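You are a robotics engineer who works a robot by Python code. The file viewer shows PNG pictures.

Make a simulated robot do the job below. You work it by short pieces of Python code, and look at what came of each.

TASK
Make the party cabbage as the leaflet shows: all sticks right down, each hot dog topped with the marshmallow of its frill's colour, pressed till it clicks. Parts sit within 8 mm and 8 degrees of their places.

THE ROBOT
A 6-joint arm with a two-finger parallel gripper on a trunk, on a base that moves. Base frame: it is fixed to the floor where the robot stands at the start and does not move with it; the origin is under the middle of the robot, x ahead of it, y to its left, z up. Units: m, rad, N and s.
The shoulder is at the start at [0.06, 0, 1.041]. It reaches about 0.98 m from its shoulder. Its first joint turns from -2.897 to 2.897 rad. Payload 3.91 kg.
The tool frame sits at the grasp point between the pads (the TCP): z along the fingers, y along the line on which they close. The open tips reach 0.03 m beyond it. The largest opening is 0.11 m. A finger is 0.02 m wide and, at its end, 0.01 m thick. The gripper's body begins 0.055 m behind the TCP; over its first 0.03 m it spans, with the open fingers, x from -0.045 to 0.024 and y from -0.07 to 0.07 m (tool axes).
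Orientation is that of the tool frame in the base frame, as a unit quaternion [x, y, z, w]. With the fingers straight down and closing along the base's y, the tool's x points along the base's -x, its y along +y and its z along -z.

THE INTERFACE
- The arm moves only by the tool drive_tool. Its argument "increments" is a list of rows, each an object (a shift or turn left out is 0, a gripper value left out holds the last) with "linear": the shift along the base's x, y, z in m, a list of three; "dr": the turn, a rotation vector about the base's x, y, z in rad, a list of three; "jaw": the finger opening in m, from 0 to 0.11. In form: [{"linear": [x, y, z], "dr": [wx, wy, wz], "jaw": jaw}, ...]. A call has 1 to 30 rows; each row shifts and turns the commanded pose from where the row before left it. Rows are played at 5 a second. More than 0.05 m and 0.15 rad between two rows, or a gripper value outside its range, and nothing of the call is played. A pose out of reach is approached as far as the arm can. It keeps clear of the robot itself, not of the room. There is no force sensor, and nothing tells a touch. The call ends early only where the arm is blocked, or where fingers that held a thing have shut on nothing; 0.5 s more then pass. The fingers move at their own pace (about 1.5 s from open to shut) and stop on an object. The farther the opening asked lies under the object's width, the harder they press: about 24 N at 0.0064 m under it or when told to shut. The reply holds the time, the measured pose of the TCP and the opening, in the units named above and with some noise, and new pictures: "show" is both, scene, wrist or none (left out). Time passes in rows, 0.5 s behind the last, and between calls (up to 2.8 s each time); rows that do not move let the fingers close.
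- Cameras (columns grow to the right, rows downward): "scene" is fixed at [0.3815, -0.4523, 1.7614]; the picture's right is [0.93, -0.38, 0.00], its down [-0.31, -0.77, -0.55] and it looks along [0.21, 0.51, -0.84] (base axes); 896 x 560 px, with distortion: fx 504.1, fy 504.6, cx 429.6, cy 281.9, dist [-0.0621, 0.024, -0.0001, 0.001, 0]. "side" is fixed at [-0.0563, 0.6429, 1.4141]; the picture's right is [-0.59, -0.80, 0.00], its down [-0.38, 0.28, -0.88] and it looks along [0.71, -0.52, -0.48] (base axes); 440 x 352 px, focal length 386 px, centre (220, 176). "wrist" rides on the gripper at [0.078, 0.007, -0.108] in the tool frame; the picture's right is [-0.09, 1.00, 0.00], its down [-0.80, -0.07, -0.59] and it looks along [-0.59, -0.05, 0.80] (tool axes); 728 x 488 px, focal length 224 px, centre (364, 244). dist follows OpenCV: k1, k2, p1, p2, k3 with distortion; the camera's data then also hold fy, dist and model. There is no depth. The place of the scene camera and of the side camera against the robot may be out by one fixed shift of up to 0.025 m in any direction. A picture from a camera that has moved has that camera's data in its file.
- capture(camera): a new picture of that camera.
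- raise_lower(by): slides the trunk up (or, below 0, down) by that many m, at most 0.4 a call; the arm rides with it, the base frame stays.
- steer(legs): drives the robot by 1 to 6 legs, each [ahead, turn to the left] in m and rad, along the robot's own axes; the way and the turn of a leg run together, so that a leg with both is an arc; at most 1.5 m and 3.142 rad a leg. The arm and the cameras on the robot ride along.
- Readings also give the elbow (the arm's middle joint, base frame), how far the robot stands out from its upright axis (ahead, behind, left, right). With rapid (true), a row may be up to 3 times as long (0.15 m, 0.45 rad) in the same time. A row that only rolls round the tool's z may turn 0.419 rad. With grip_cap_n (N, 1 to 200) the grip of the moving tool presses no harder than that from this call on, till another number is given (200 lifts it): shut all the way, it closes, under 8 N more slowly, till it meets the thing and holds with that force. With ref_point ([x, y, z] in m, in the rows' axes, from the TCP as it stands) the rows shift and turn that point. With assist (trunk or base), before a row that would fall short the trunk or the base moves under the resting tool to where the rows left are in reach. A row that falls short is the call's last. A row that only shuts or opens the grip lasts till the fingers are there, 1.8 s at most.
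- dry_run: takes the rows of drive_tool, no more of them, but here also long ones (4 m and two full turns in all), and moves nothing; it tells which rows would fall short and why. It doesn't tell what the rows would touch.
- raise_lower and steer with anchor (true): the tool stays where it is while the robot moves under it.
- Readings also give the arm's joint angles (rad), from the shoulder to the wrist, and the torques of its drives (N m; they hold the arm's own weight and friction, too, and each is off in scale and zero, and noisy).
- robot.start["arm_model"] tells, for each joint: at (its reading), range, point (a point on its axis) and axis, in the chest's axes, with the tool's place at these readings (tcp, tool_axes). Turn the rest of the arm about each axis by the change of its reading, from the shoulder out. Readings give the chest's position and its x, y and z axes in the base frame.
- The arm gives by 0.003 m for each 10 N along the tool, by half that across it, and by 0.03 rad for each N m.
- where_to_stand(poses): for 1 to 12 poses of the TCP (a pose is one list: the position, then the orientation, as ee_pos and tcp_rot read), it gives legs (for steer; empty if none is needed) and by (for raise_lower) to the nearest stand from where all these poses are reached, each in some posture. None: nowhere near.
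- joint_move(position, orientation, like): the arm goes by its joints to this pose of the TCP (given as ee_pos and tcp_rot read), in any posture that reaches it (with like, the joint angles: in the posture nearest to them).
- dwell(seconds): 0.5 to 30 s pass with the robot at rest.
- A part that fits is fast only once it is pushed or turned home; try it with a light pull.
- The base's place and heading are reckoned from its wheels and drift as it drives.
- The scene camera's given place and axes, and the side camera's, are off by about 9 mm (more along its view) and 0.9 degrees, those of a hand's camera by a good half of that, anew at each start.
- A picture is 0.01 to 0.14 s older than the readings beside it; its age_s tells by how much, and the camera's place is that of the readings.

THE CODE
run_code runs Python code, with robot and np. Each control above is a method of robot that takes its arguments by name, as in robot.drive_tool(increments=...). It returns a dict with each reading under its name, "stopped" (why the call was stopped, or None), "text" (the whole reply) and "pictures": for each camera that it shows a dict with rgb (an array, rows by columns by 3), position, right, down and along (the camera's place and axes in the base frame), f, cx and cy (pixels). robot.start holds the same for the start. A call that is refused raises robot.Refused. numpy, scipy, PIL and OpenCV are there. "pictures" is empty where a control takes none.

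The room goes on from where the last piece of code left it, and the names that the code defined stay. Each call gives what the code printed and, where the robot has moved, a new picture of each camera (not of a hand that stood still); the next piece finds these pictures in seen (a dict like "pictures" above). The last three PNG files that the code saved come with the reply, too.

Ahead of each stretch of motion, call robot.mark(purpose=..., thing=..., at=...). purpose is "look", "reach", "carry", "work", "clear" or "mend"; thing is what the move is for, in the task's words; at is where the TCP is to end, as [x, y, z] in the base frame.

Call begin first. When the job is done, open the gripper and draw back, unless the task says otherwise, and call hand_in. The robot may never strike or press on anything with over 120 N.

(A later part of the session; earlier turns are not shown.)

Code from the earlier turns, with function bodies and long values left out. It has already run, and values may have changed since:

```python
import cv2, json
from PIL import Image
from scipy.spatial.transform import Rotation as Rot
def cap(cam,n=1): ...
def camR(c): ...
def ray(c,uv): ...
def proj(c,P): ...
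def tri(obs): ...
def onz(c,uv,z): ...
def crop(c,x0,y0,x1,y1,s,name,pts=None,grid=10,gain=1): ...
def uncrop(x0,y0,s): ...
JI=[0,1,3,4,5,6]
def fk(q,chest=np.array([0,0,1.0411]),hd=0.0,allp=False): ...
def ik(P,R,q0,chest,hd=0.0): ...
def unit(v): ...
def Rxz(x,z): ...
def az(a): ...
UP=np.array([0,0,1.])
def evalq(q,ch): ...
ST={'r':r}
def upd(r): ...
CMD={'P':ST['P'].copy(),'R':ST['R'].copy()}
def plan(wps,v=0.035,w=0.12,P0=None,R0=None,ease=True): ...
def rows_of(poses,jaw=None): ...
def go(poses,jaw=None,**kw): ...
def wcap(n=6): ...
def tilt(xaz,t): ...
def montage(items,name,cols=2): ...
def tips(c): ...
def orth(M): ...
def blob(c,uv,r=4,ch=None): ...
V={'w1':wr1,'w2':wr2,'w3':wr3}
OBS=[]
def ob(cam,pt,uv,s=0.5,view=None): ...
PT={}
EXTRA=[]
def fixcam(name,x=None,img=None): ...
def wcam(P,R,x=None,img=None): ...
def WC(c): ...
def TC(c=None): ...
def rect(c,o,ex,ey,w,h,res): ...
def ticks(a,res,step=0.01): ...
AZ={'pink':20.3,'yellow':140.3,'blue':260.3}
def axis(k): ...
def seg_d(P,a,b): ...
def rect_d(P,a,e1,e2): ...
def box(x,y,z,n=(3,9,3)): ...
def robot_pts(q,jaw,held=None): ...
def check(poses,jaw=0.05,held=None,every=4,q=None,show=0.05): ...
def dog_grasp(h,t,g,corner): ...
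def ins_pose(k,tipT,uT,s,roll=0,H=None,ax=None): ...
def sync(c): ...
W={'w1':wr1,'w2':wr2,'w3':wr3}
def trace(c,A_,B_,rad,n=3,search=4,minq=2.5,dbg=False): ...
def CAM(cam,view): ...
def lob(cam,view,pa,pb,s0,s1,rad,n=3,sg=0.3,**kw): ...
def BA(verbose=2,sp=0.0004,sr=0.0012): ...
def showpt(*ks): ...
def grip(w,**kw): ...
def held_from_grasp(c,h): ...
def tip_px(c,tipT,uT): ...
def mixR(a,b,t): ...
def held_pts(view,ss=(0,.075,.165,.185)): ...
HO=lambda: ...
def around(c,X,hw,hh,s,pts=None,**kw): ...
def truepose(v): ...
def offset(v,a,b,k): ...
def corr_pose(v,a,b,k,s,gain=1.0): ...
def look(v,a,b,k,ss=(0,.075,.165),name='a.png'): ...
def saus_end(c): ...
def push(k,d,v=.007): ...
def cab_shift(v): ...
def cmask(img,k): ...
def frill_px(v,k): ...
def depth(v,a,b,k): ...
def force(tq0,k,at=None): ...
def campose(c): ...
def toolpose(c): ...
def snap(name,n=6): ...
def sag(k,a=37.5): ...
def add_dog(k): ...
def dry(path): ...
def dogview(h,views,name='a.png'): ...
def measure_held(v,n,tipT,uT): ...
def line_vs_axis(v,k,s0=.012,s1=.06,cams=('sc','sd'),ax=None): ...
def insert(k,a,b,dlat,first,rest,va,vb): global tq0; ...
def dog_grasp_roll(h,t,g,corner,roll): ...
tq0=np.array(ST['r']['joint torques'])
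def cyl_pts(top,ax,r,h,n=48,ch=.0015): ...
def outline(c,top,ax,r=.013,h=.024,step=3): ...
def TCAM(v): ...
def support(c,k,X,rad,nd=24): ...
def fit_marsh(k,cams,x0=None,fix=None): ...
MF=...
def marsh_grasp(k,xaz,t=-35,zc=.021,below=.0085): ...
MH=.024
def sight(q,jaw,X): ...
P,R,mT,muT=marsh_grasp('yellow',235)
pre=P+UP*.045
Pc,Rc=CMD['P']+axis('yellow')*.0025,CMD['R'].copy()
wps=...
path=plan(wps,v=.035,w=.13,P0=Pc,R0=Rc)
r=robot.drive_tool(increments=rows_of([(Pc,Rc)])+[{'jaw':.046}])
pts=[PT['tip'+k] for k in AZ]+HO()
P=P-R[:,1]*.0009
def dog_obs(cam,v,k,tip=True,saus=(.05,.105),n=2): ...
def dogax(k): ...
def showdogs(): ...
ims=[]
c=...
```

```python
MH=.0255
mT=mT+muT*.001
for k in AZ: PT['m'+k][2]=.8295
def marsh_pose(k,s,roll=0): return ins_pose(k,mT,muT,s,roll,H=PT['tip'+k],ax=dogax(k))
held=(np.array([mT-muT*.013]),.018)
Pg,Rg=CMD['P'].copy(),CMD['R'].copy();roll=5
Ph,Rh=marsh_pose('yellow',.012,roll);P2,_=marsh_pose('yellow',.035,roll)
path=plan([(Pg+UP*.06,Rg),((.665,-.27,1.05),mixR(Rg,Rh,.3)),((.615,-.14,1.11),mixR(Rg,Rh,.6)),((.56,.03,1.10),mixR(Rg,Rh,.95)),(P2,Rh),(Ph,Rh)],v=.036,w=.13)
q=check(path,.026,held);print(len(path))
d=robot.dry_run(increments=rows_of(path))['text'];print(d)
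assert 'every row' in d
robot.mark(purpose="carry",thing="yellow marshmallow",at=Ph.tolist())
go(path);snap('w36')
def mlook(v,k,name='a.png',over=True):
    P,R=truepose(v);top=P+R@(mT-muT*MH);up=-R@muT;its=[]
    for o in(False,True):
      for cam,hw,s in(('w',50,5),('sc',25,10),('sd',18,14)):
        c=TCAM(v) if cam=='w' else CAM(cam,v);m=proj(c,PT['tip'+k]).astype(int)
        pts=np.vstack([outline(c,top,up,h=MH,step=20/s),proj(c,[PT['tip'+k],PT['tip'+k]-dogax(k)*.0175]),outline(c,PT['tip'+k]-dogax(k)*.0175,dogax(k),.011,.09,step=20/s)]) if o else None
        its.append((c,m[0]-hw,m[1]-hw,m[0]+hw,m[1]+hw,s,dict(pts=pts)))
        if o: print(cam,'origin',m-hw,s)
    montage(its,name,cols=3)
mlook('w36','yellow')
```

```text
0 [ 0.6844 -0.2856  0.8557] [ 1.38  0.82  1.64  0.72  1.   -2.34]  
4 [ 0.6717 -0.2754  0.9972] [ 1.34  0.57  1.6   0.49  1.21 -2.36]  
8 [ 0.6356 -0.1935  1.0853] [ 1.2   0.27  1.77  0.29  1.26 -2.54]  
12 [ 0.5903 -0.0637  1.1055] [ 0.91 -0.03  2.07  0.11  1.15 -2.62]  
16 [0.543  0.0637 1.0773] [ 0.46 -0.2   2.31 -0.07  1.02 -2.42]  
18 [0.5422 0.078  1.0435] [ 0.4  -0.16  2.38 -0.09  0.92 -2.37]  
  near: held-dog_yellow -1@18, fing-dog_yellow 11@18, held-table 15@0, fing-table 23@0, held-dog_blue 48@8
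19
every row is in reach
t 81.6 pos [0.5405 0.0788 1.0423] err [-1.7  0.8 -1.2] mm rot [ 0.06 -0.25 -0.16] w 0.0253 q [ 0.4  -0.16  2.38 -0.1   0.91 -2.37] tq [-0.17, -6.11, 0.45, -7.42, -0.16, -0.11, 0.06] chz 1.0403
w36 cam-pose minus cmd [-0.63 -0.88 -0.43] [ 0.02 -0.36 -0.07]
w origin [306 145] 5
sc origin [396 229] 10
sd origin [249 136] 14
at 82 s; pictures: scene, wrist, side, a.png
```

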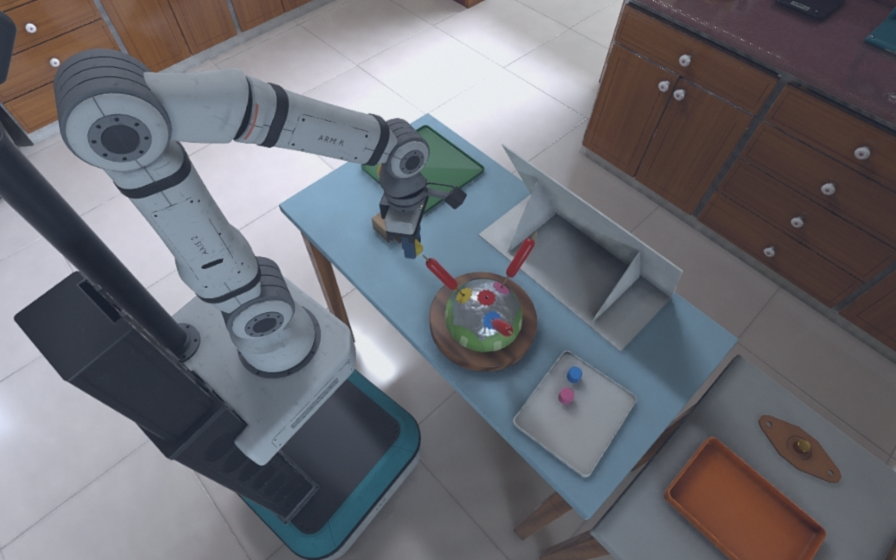

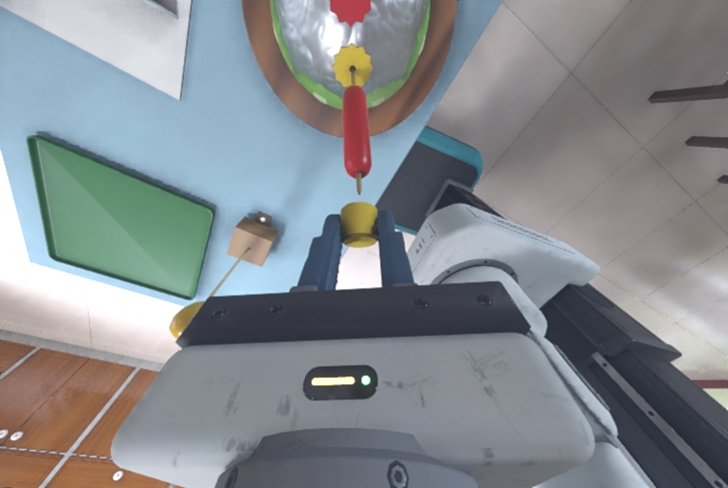

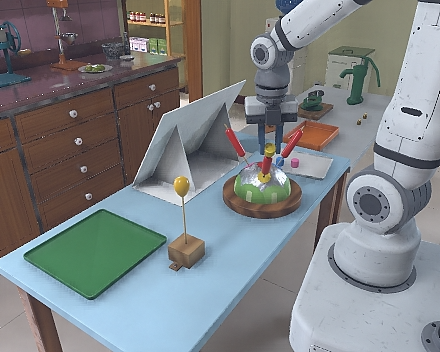

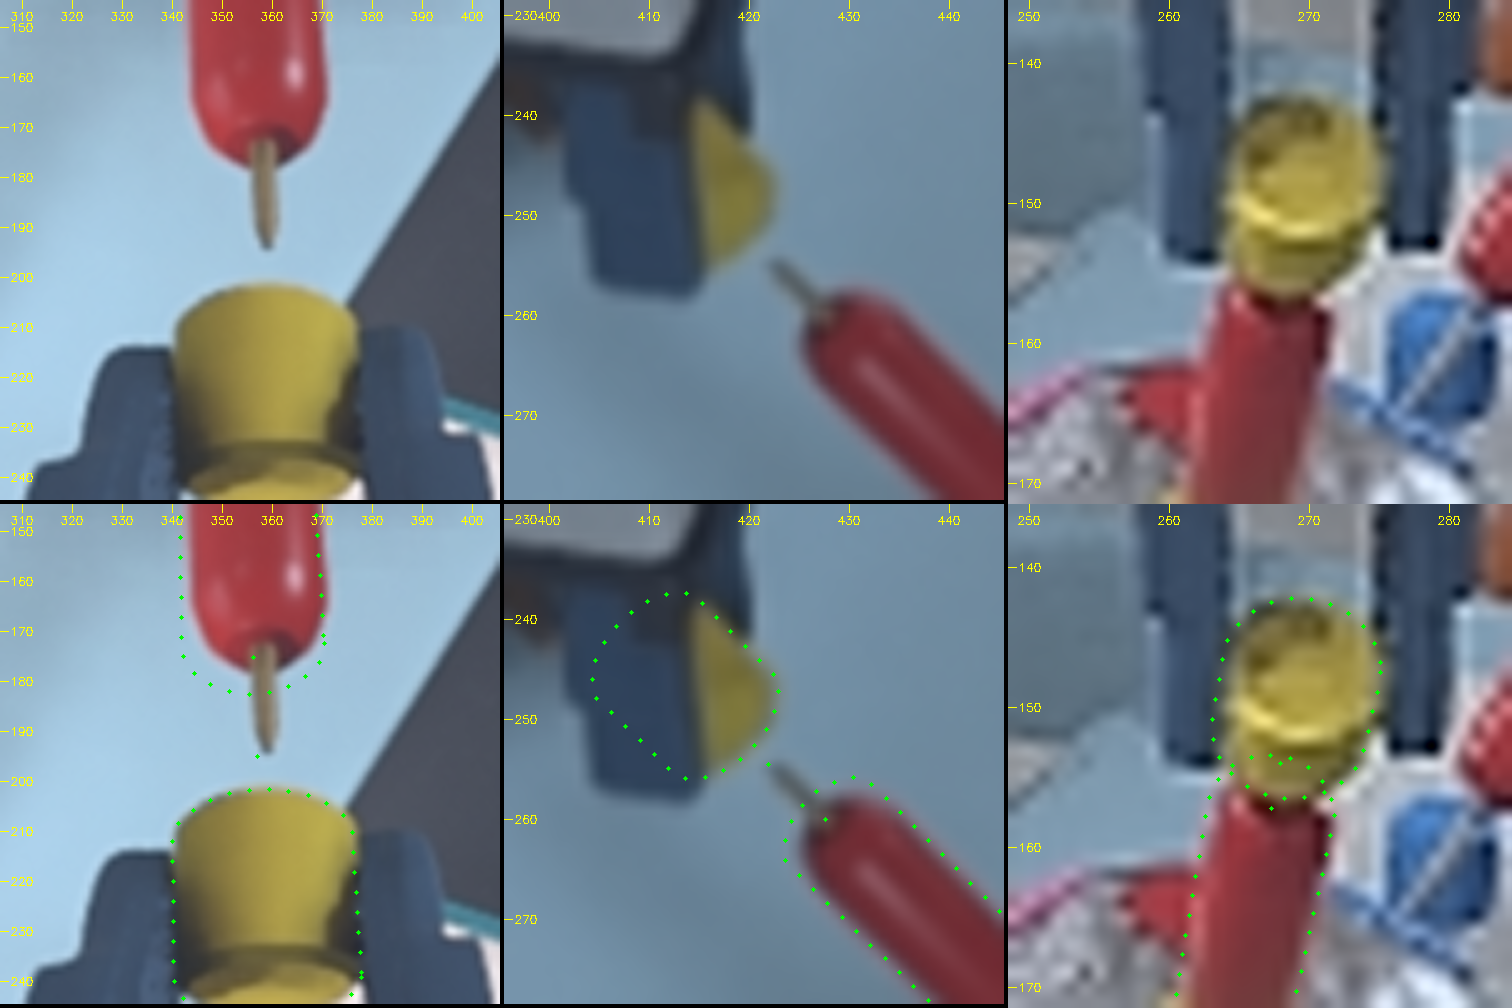

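```python
def marsh_off(v,k,tipuv,du=0.3):
    P,R=truepose(v);d=P+R@mT-PT['tip'+k];ax=dogax(k);ey=unit(R[:,1]-ax*(R[:,1]@ax));ep=np.cross(ey,ax)
    print('by pose: height %.1f y %.2f in-plane %.2f'%(d@ax*1000,d@ey*1000,d@ep*1000))
    o,r_=ray(TC(),np.array(tipuv)-[du,0]);n=np.cross([0,1,0],muT);X=o+r_*((mT-o)@n)/(r_@n)
    print('by hand picture: height %.1f, tip is at tool y %.2f'%((X-mT)@muT*1000,(X-mT)[1]*1000));return (X-mT)@muT,(X-mT)[1],ey,ep
def side_rect(v,k,cam,name,gain=1.3):
    P,R=truepose(v);ax=dogax(k);c=CAM(cam,v);o=PT['tip'+k];e=unit(np.cross(ax,o-c['position']));ey=unit(R[:,1]-ax*(R[:,1]@ax));print(cam,'picture down = %.2f y + %.2f in-plane'%(e@ey,e@np.cross(ey,ax)))
    a=np.ascontiguousarray(np.clip(rect(c,o,ax,e,.12,.05,.0001)*gain,0,255).astype(np.uint8))
    for y in(120,140,250,360,380):
        for x in range(0 if y in(140,360,250) else 600,1200 if y in(120,380,250) else 500,20): cv2.line(a,(x,y),(x+4,y),(255,255,255),1)
    return a
h,dy,ey,ep=marsh_off('w36','yellow',(359.0,194.5))
Image.fromarray(np.vstack([side_rect('w36','yellow','sc','a.png'),side_rect('w36','yellow','w','a.png')])).save('a.png')
```

```text
by pose: height 11.9 y 0.31 in-plane 0.44
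by hand picture: height 12.5, tip is at tool y 1.00
sc picture down = 0.71 y + 0.70 in-plane
w picture down = 1.00 y + 0.08 in-plane
at 82 s; pictures: a.png
```

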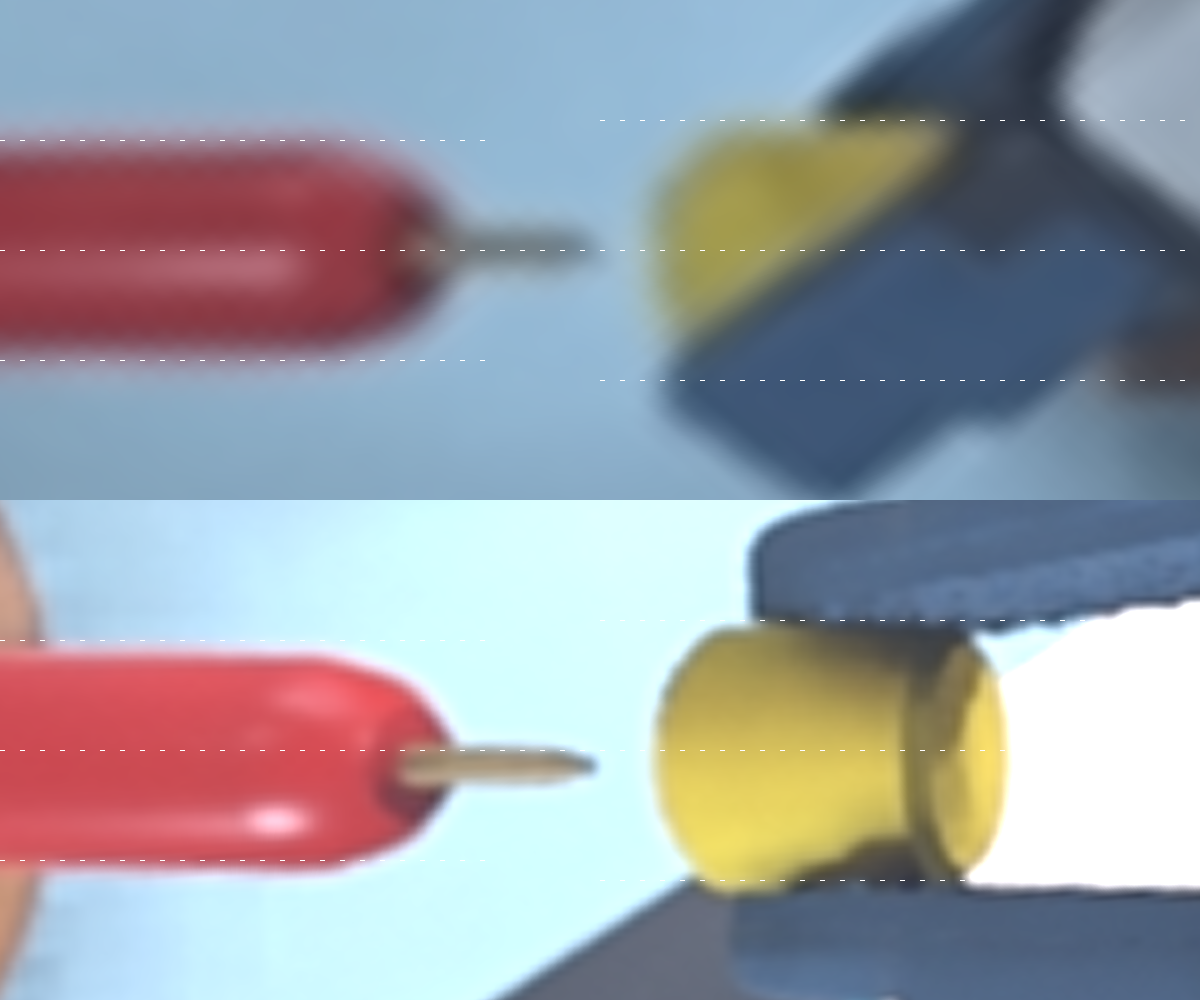

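```python
def mforce(k):
    q=ST['q'];P,R=fk(q,ST['ch'],ST['hd']);J=[]
    for i in JI:
        q2=q.copy();q2[i]+=1e-5;P2,R2=fk(q2,ST['ch'],ST['hd']);J.append((P2+R2@mT-P-R@mT)/1e-5)
    g=np.array(J)@-dogax(k);dt=(np.array(ST['r']['joint torques'])-tq0)[JI];w=1/np.array([.5,1,.7,.12,.12,.08])**2;return round(float((g*w)@dt/((g*w)@g)),1)
def saus_top(v):
    c=W[v];a=c['rgb'][140:215];f_=(a[...,0]-a[...,1])/(a.sum(2)+60)>.12
    wd=f_[:,335:385].sum(1);return wd[-25:]
def frill_row(v,k):
    c=CAM('w',v);p=frill_px(v,k);print(v,'frill',np.round(p,2),'minus commanded',np.round(p-proj(wcam(W[v]['cP'],W[v]['cR']),PT[k]),2))
tq0=np.array(ST['r']['joint torques']);ax=dogax('yellow');P0m=CMD['P']+ey*.0006-ep*.0008-ax*.0123;Rc=CMD['R'].copy()  # P0m: bottom face level with the tip
robot.mark(purpose="work",thing="yellow marshmallow",at=(P0m-ax*.0175).tolist())
go([(P0m-ax*s,Rc) for s in(-.007,-.002,.002,.006,.010)]);snap('w37',4);print('F',mforce('yellow'));mlook('w37','yellow')
frill_row('w36','yellow');frill_row('w37','yellow')
```

```text
t 83.1 pos [0.5513 0.0673 1.027 ] err [-1.7 -1.1  0.5] mm rot [-0.12 -0.43 -0.16] w 0.0253 q [ 0.44 -0.11  2.39 -0.1   0.85 -2.4 ] tq [-0.14, -6.35, 0.48, -7.37, -0.16, -0.03, 0.06] chz 1.0403
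w37 cam-pose minus cmd [-1.34 -0.4  -1.1 ] [-0.04 -0.38 -0.07]
F -0.5
w origin [306 172] 5
sc origin [396 229] 10
sd origin [249 136] 14
w36 frill [352.1   65.76] minus commanded [-0.36 -2.72]
w37 frill [352.07  83.35] minus commanded [-0.49 -2.94]
at 83 s; pictures: scene, wrist, side, a.png
```

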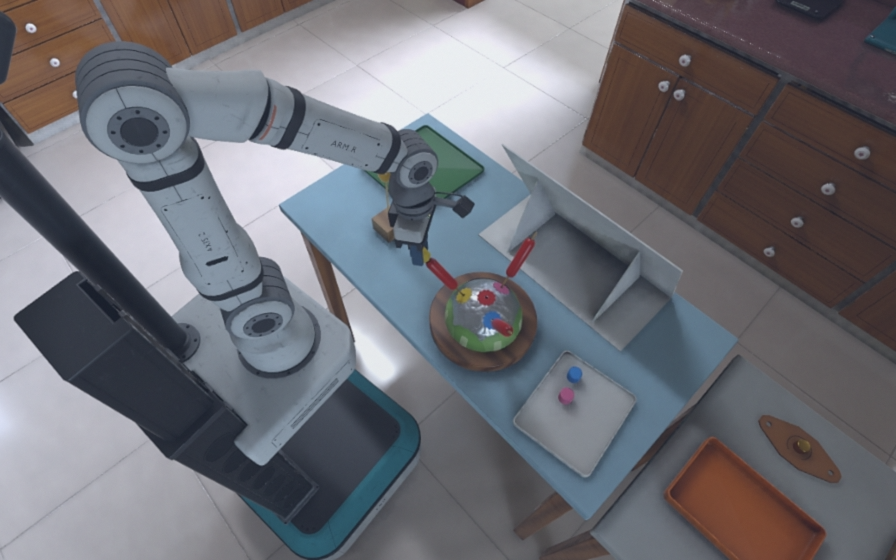

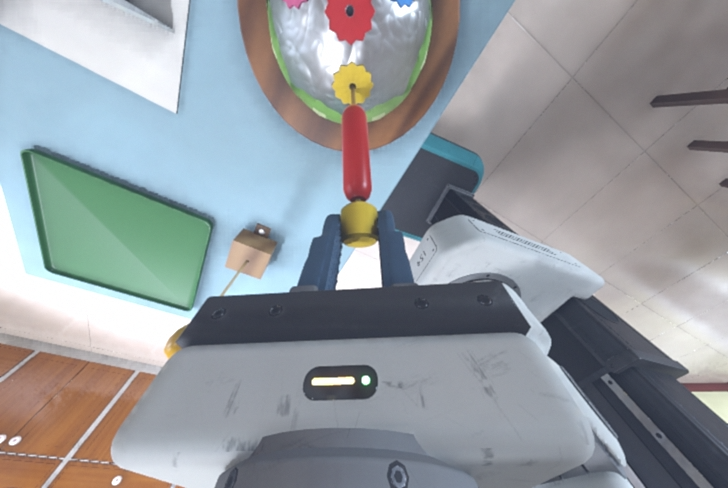

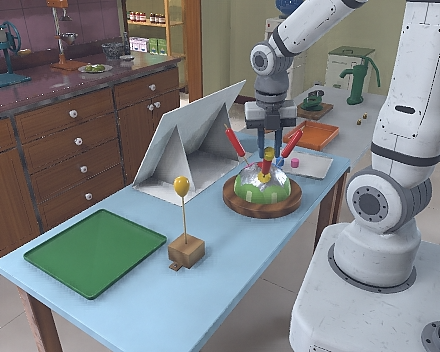

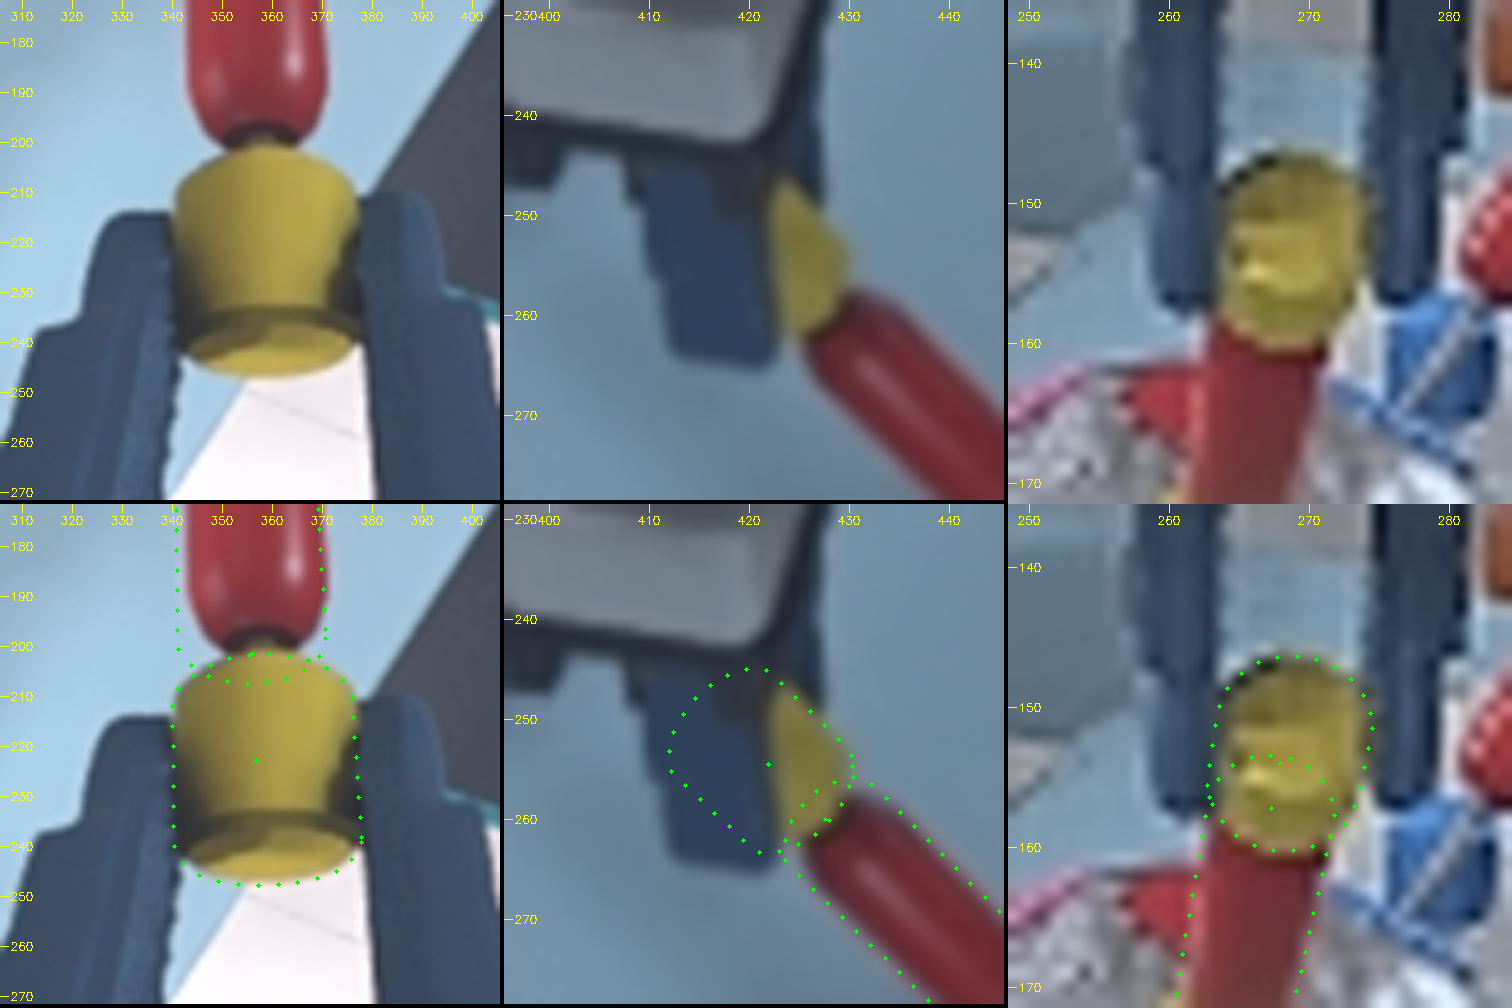

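```python
def edge_row(c,u0,u1,v0,v1,fn,sgn):
    a=c['rgb'][v0:v1,u0:u1];f_=fn(a).mean(1);g=sgn*np.gradient(cv2.GaussianBlur(f_[:,None],(1,5),1)[:,0]);i=2+g[2:-2].argmax();w=np.clip(g[i-2:i+3],0,None);return v0+i+(w*np.arange(-2,3)).sum()/w.sum()
def mstate(v,k):
    c=W[v];lo=edge_row(c,348,362,92,130,lambda a:(a[...,0]-a[...,1]-np.abs(a[...,1]-a[...,2]))/(a.sum(2)+60),1)
    fn={'blue':lambda a:a[...,2]-a[...,0],'pink':lambda a:a[...,0]-a[...,1],'yellow':lambda a:a[...,0]-a[...,2]}[k]
    print(v,'F',mforce(k),'| sausage lower end row %.2f'%lo,'| marshmallow top row %.2f'%edge_row(c,353,364,238,262,fn,-1),'| red hole',np.round(blob(c,proj(CAM('w',v),PT['red']),6,ch=0),2))
mstate('w37','yellow')
go([(P0m-ax*s,Rc) for s in(.014,.017,.020,.022)]);snap('w38',4);mstate('w38','yellow');mlook('w38','yellow');frill_row('w38','yellow')
```

```text
w37 F -0.5 | sausage lower end row 104.98 | marshmallow top row 246.90 | red hole [349.43  11.04]
t 84.1 pos [0.5555 0.0661 1.0215] err [-3.3  2.4  4.4] mm rot [ 0.1  -0.5  -0.01] w 0.0253 q [ 0.45 -0.09  2.38 -0.1   0.83 -2.41] tq [2.27, -2.1, 0.59, -4.45, -0.76, -0.96, 0.02] chz 1.0402
w38 cam-pose minus cmd [-3.    1.78  3.84] [ 0.11 -0.48 -0.04]
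w38 F 10.3 | sausage lower end row 112.80 | marshmallow top row 246.92 | red hole [350.92  17.07]
w origin [307 185] 5
sc origin [396 229] 10
sd origin [249 136] 14
w38 frill [353.6   89.08] minus commanded [ 0.68 -6.77]
at 84 s; pictures: scene, wrist, side, a.png
```

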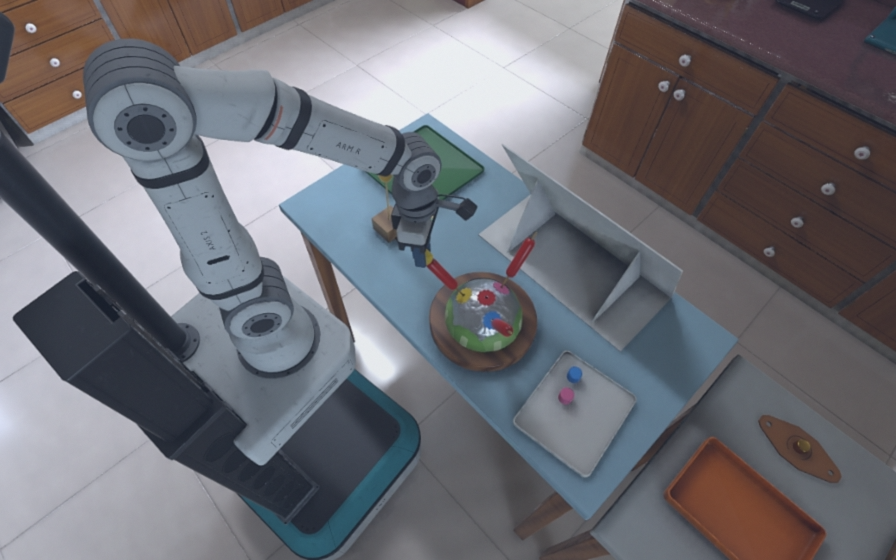

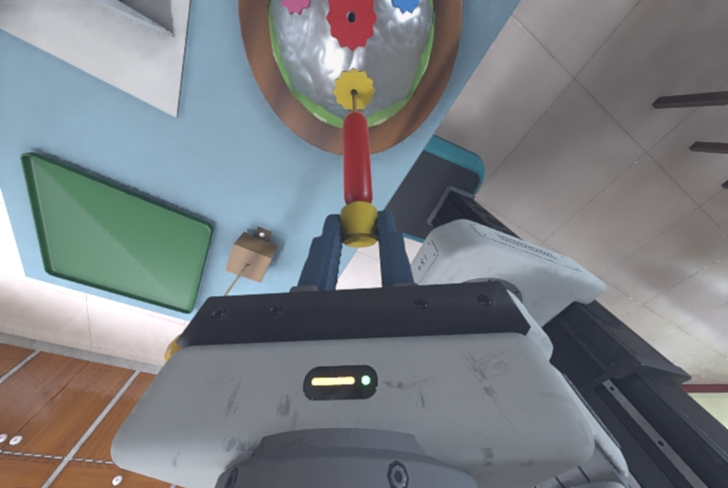

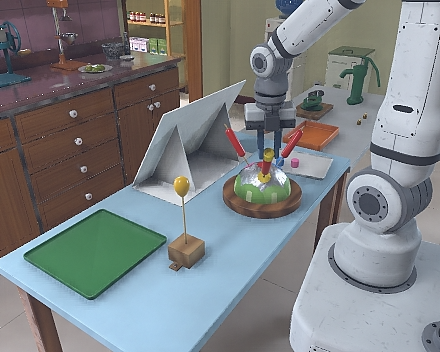

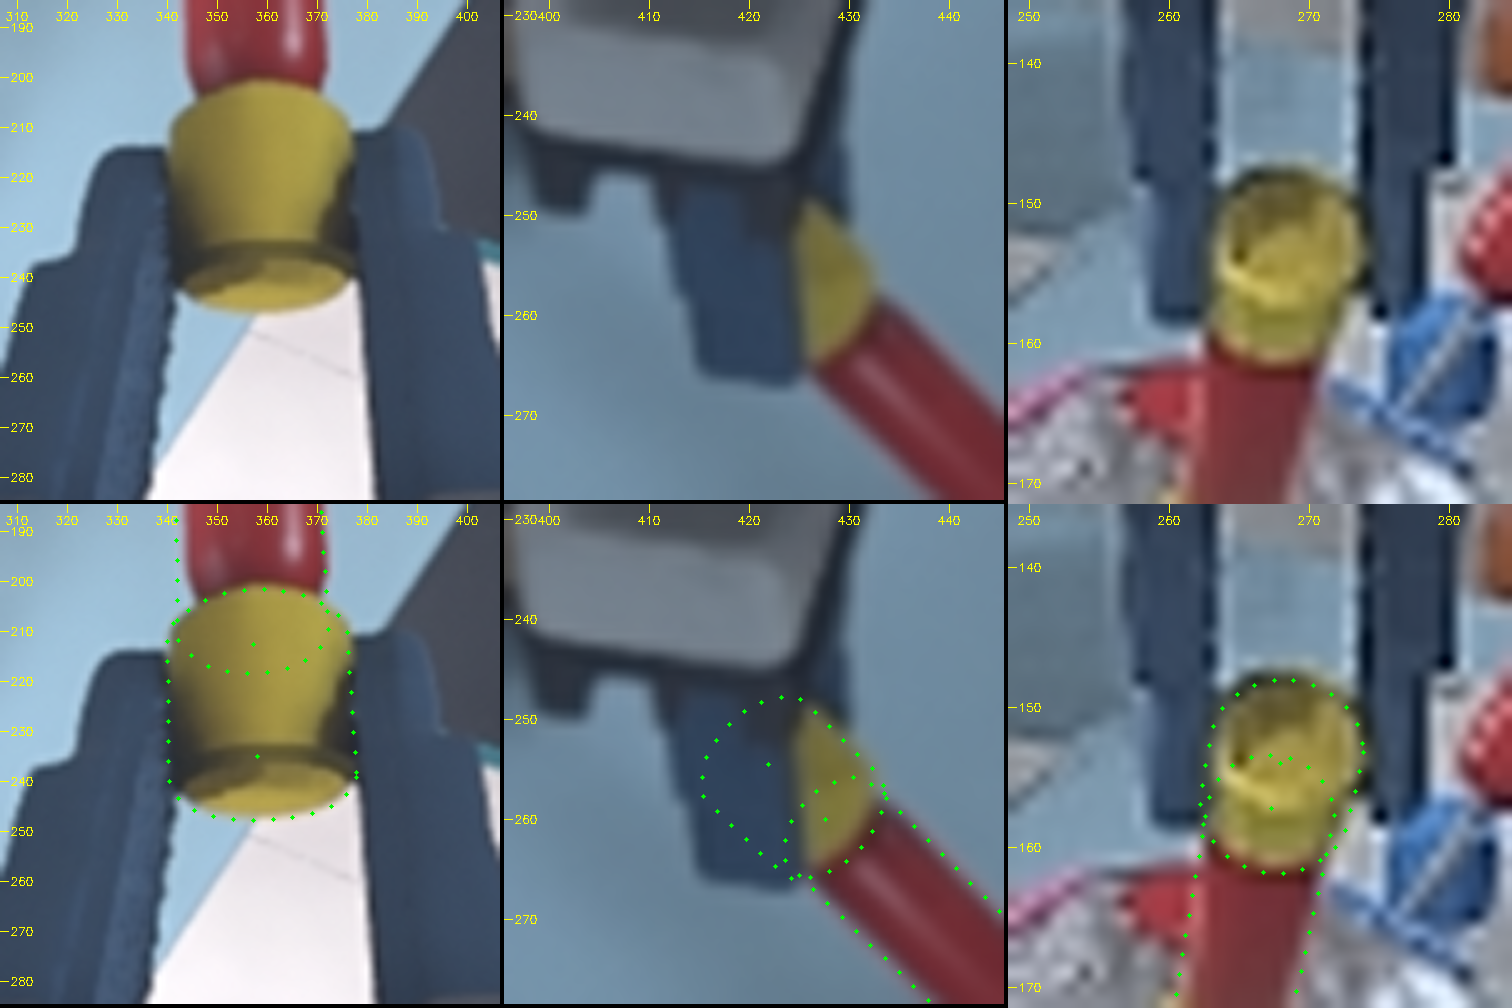

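```python
go([(P0m-ax*s,Rc) for s in(.025,)]);snap('w39',3);mstate('w39','yellow')
go([(P0m-ax*s,Rc) for s in(.020,.016,.012)]);snap('w40',3);mstate('w40','yellow')
montage([(W[v],320,60,400,260,4) for v in('w37','w38','w39','w40')],'a.png',cols=4)
```

```text
t 84.5 pos [0.5555 0.0659 1.0214] err [-4.7  3.4  6.7] mm rot [ 0.16 -0.27  0.09] w 0.0253 q [ 0.46 -0.09  2.38 -0.1   0.83 -2.42] tq [3.44, -0.35, 0.14, -4.58, -1.52, -1.54, 0.09] chz 1.0414
w39 cam-pose minus cmd [-4.45  2.7   6.11] [ 0.19 -0.42 -0.05]
w39 F 18.2 | sausage lower end row 112.78 | marshmallow top row 246.93 | red hole [350.96  17.11]
t 85.5 pos [0.5538 0.0687 1.0242] err [-0.2  1.1 -0.7] mm rot [ 0.02 -0.36 -0.16] w 0.0253 q [ 0.44 -0.1   2.39 -0.1   0.84 -2.4 ] tq [0.18, -6.06, 0.53, -7.4, 0.03, 0.03, -0.01] chz 1.0415
w40 cam-pose minus cmd [-0.51 -0.89 -0.75] [-0.12 -0.45 -0.15]
w40 F -1.6 | sausage lower end row 107.09 | marshmallow top row 246.95 | red hole [350.16  12.95]
at 85 s; pictures: scene, wrist, side, a.png
```

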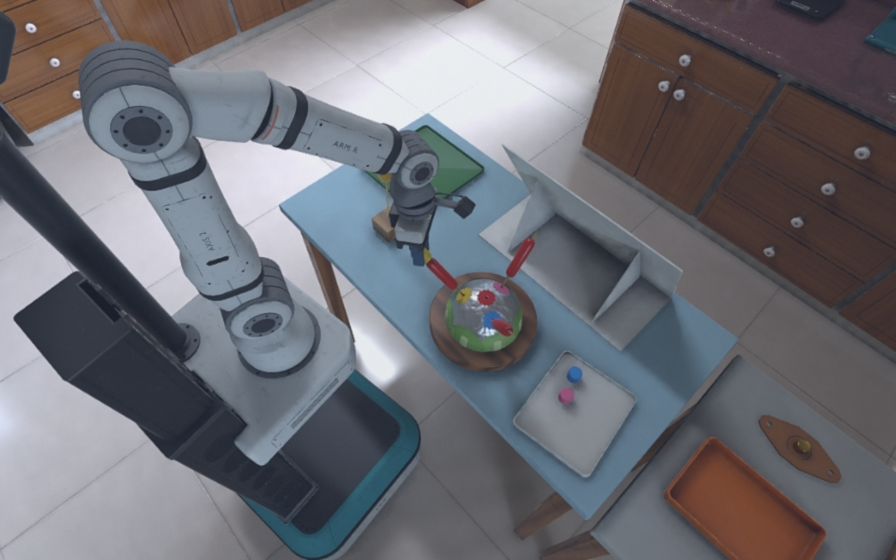

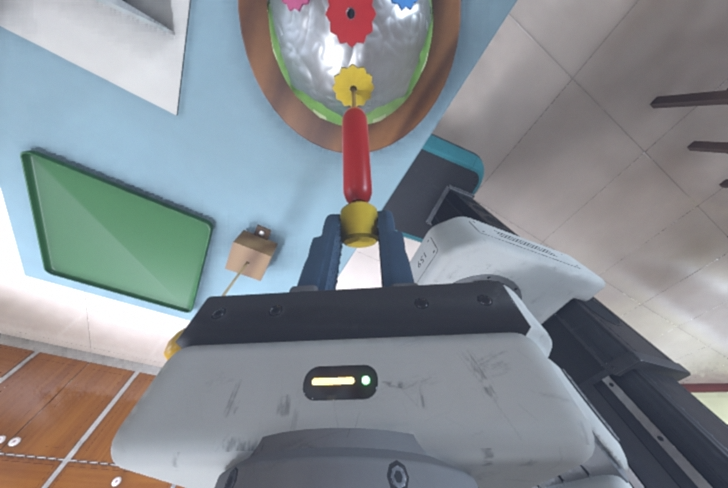

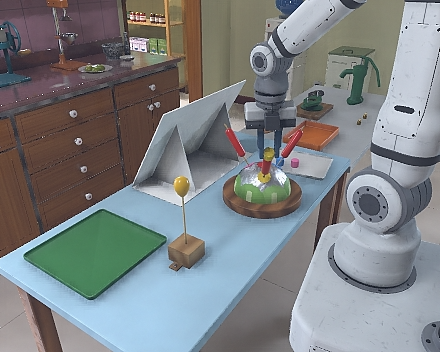

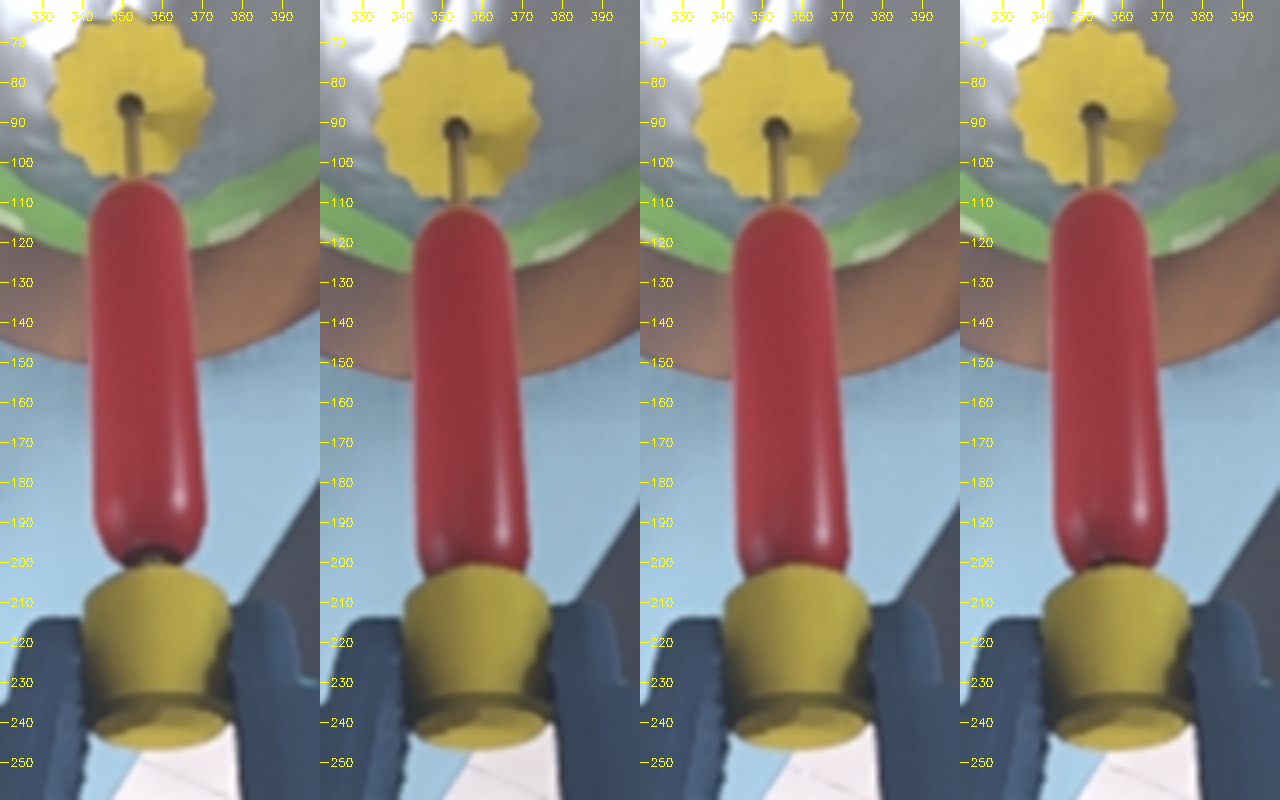

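```python
ims=[]
for v in('w36','w37','w38','w39','w40'):
    a=rect(TC(W[v]),mT+muT*.035,-muT,np.array([0,1.,0]),.15,.03,.0001);a=np.ascontiguousarray(np.clip(a*1.2,0,255).astype(np.uint8))
    for x in(200,1100,1355): cv2.line(a,(x,0),(x,300),(255,255,255),1)
    for x in range(0,1500,20): a[150,x:x+3]=255;a[40,x:x+3]=255;a[260,x:x+3]=255
    ims.append(a)
Image.fromarray(np.vstack(ims)).save('a.png')
ims=[]
for v in('w36','w37','w38','w39','w40'):
    c=CAM('sc',v);o=PT['tipyellow']-ax*.0525;a=rect(c,o,ax,unit(np.cross(ax,o-c['position'])),.15,.034,.000125);a=np.ascontiguousarray(np.clip(a*1.4,0,255).astype(np.uint8))
    for x in(160,880): cv2.line(a,(x,0),(x,300),(255,255,255),1)
    ims.append(a);print(v,end='');trace(c,PT['tipyellow']-ax*.1,PT['tipyellow']-ax*.035,.011,2,dbg=True)
Image.fromarray(np.vstack(ims)).save('b.png')
print(TC()['position']-mT,muT)
```

```text
w36    [66.03 -0.05] hw 5.6
    [70.67 -0.  ] hw 5.7
w37    [65.87 -0.  ] hw 5.6
    [71.28  0.15] hw 5.7
w38    [66.39 -0.05] hw 5.6
    [70.36  0.1 ] hw 5.7
w39    [65.79 -0.05] hw 5.6
    [68.73 -0.  ] hw 5.7
w40    [67.13  0.15] hw 5.6
    [72.38  0.25] hw 5.7
[ 0.0751  0.0116 -0.1466] [0.5736 0.     0.8192]
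at 85 s; pictures: a.png, b.png
```

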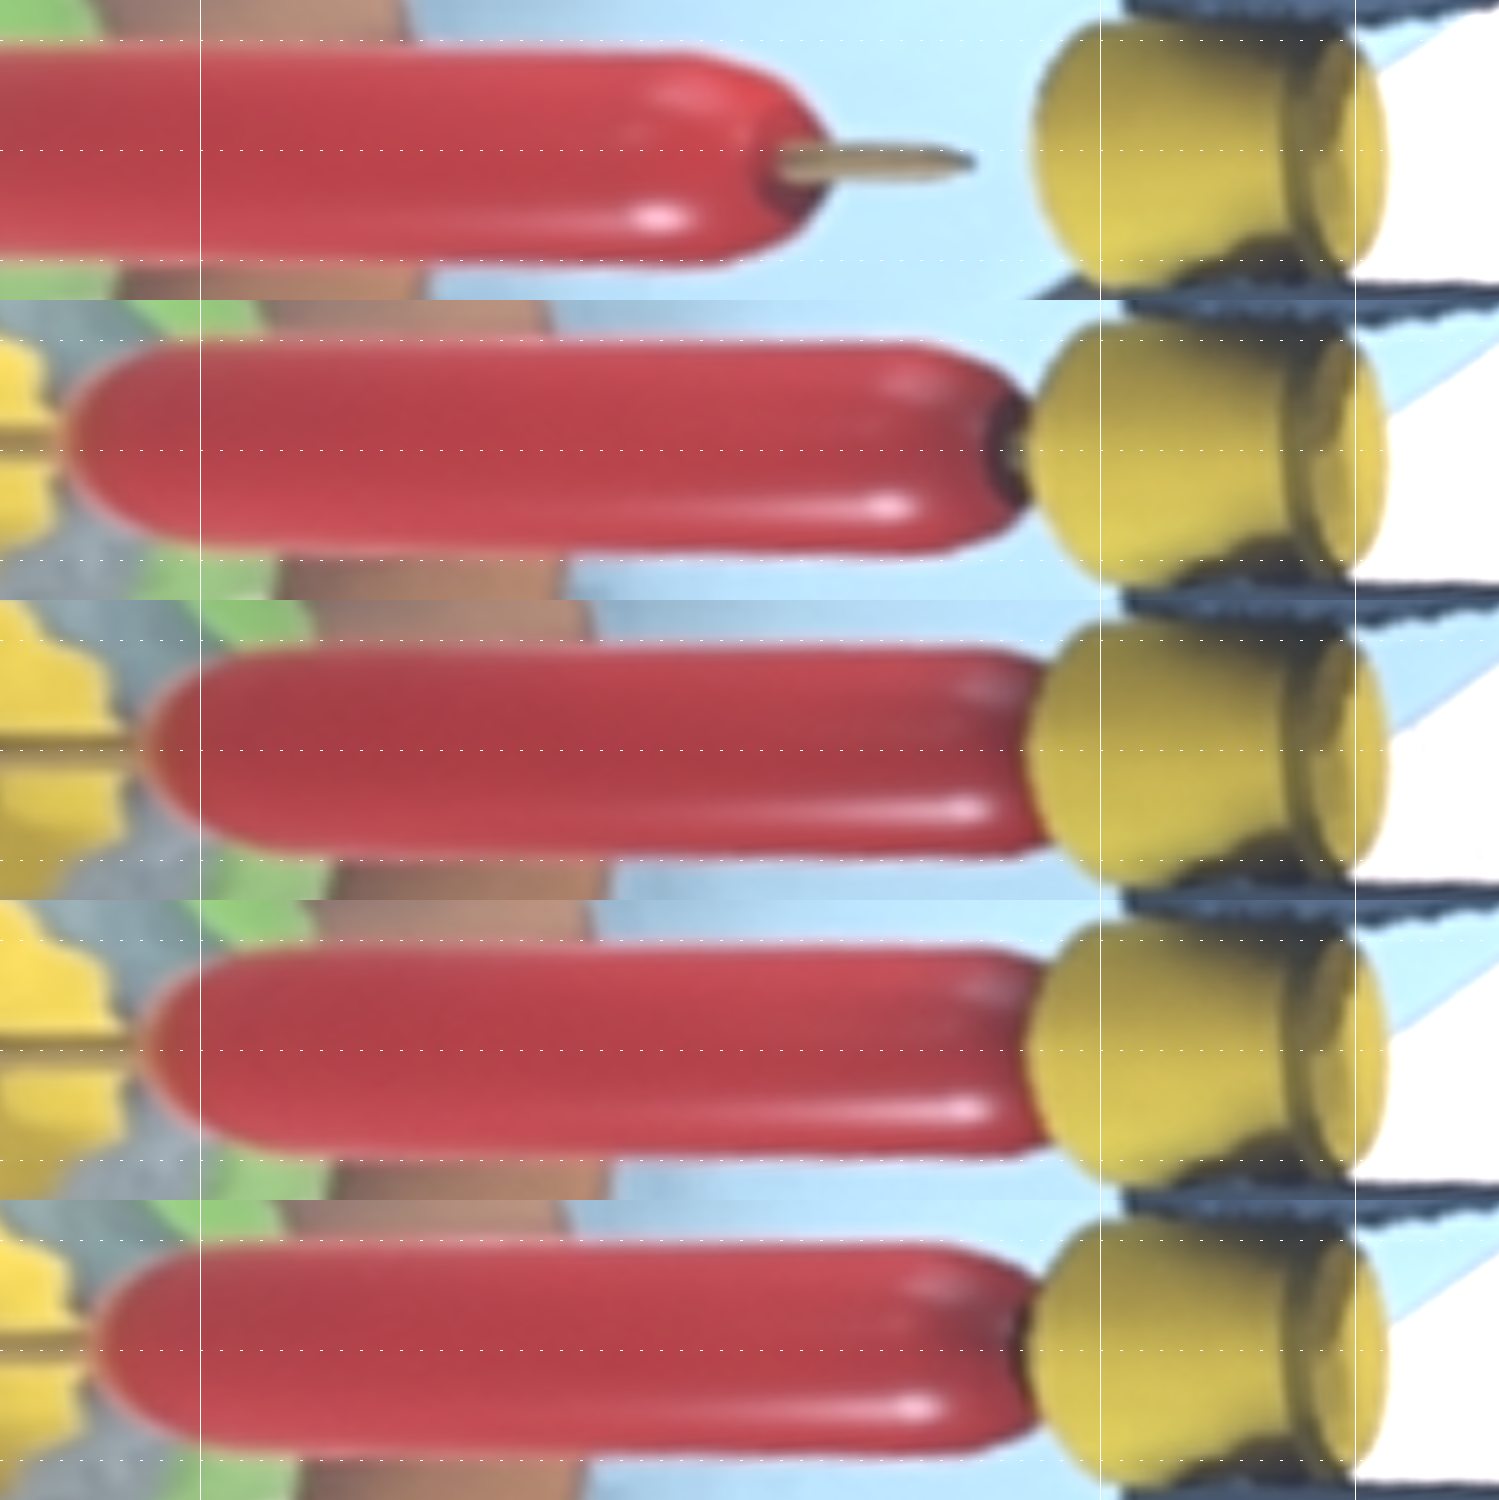

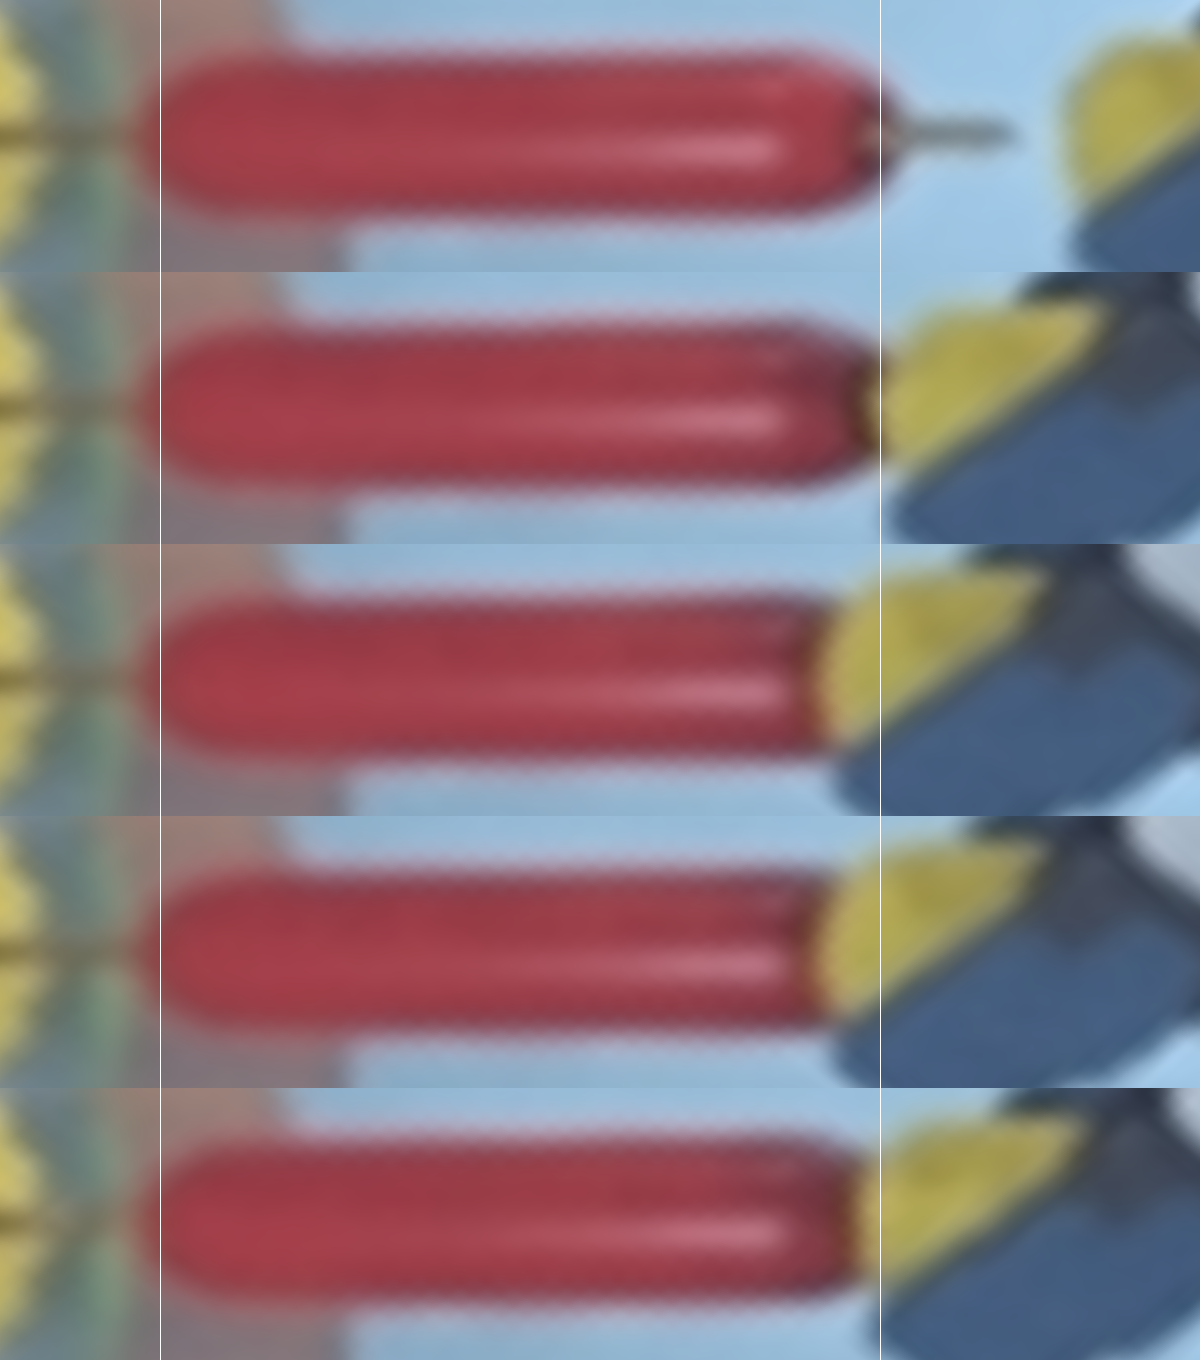

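```python
def swung(k,P,R,f=1.0):
    """the pose turned about the middle of the hole, from the leaning axis onto the hole's own"""
    piv=PT[k]-axis(k)*.021;Q=Rot.from_rotvec(np.cross(unit(PT['tip'+k]-piv),axis(k))*f).as_matrix();Q2=Rot.from_rotvec(np.cross(dogax(k),axis(k))*f).as_matrix()
    m=piv+Q@(P+R@mT-piv);return m-Q2@R@mT,Q2@R
robot.mark(purpose="work",thing="yellow marshmallow",at=swung('yellow',P0m-ax*.0175,Rc)[0].tolist())
go([(P0m-ax*s,Rc) for s in(.005,-.002,-.008)]);snap('w41',3);mlook('w41','yellow')
```

```text
t 86.5 pos [0.5435 0.0739 1.0401] err [-0.9 -1.6 -0.5] mm rot [ 0.02 -0.36 -0.16] w 0.0253 q [ 0.41 -0.15  2.38 -0.1   0.9  -2.38] tq [0.61, -6.08, 0.19, -7.44, 0.01, 0.0, 0.0] chz 1.0416
w41 cam-pose minus cmd [-0.33 -0.43  0.72] [ 0.01 -0.26 -0.12]
w origin [306 151] 5
sc origin [396 229] 10
sd origin [249 136] 14
at 86 s; pictures: scene, wrist, side, a.png
```

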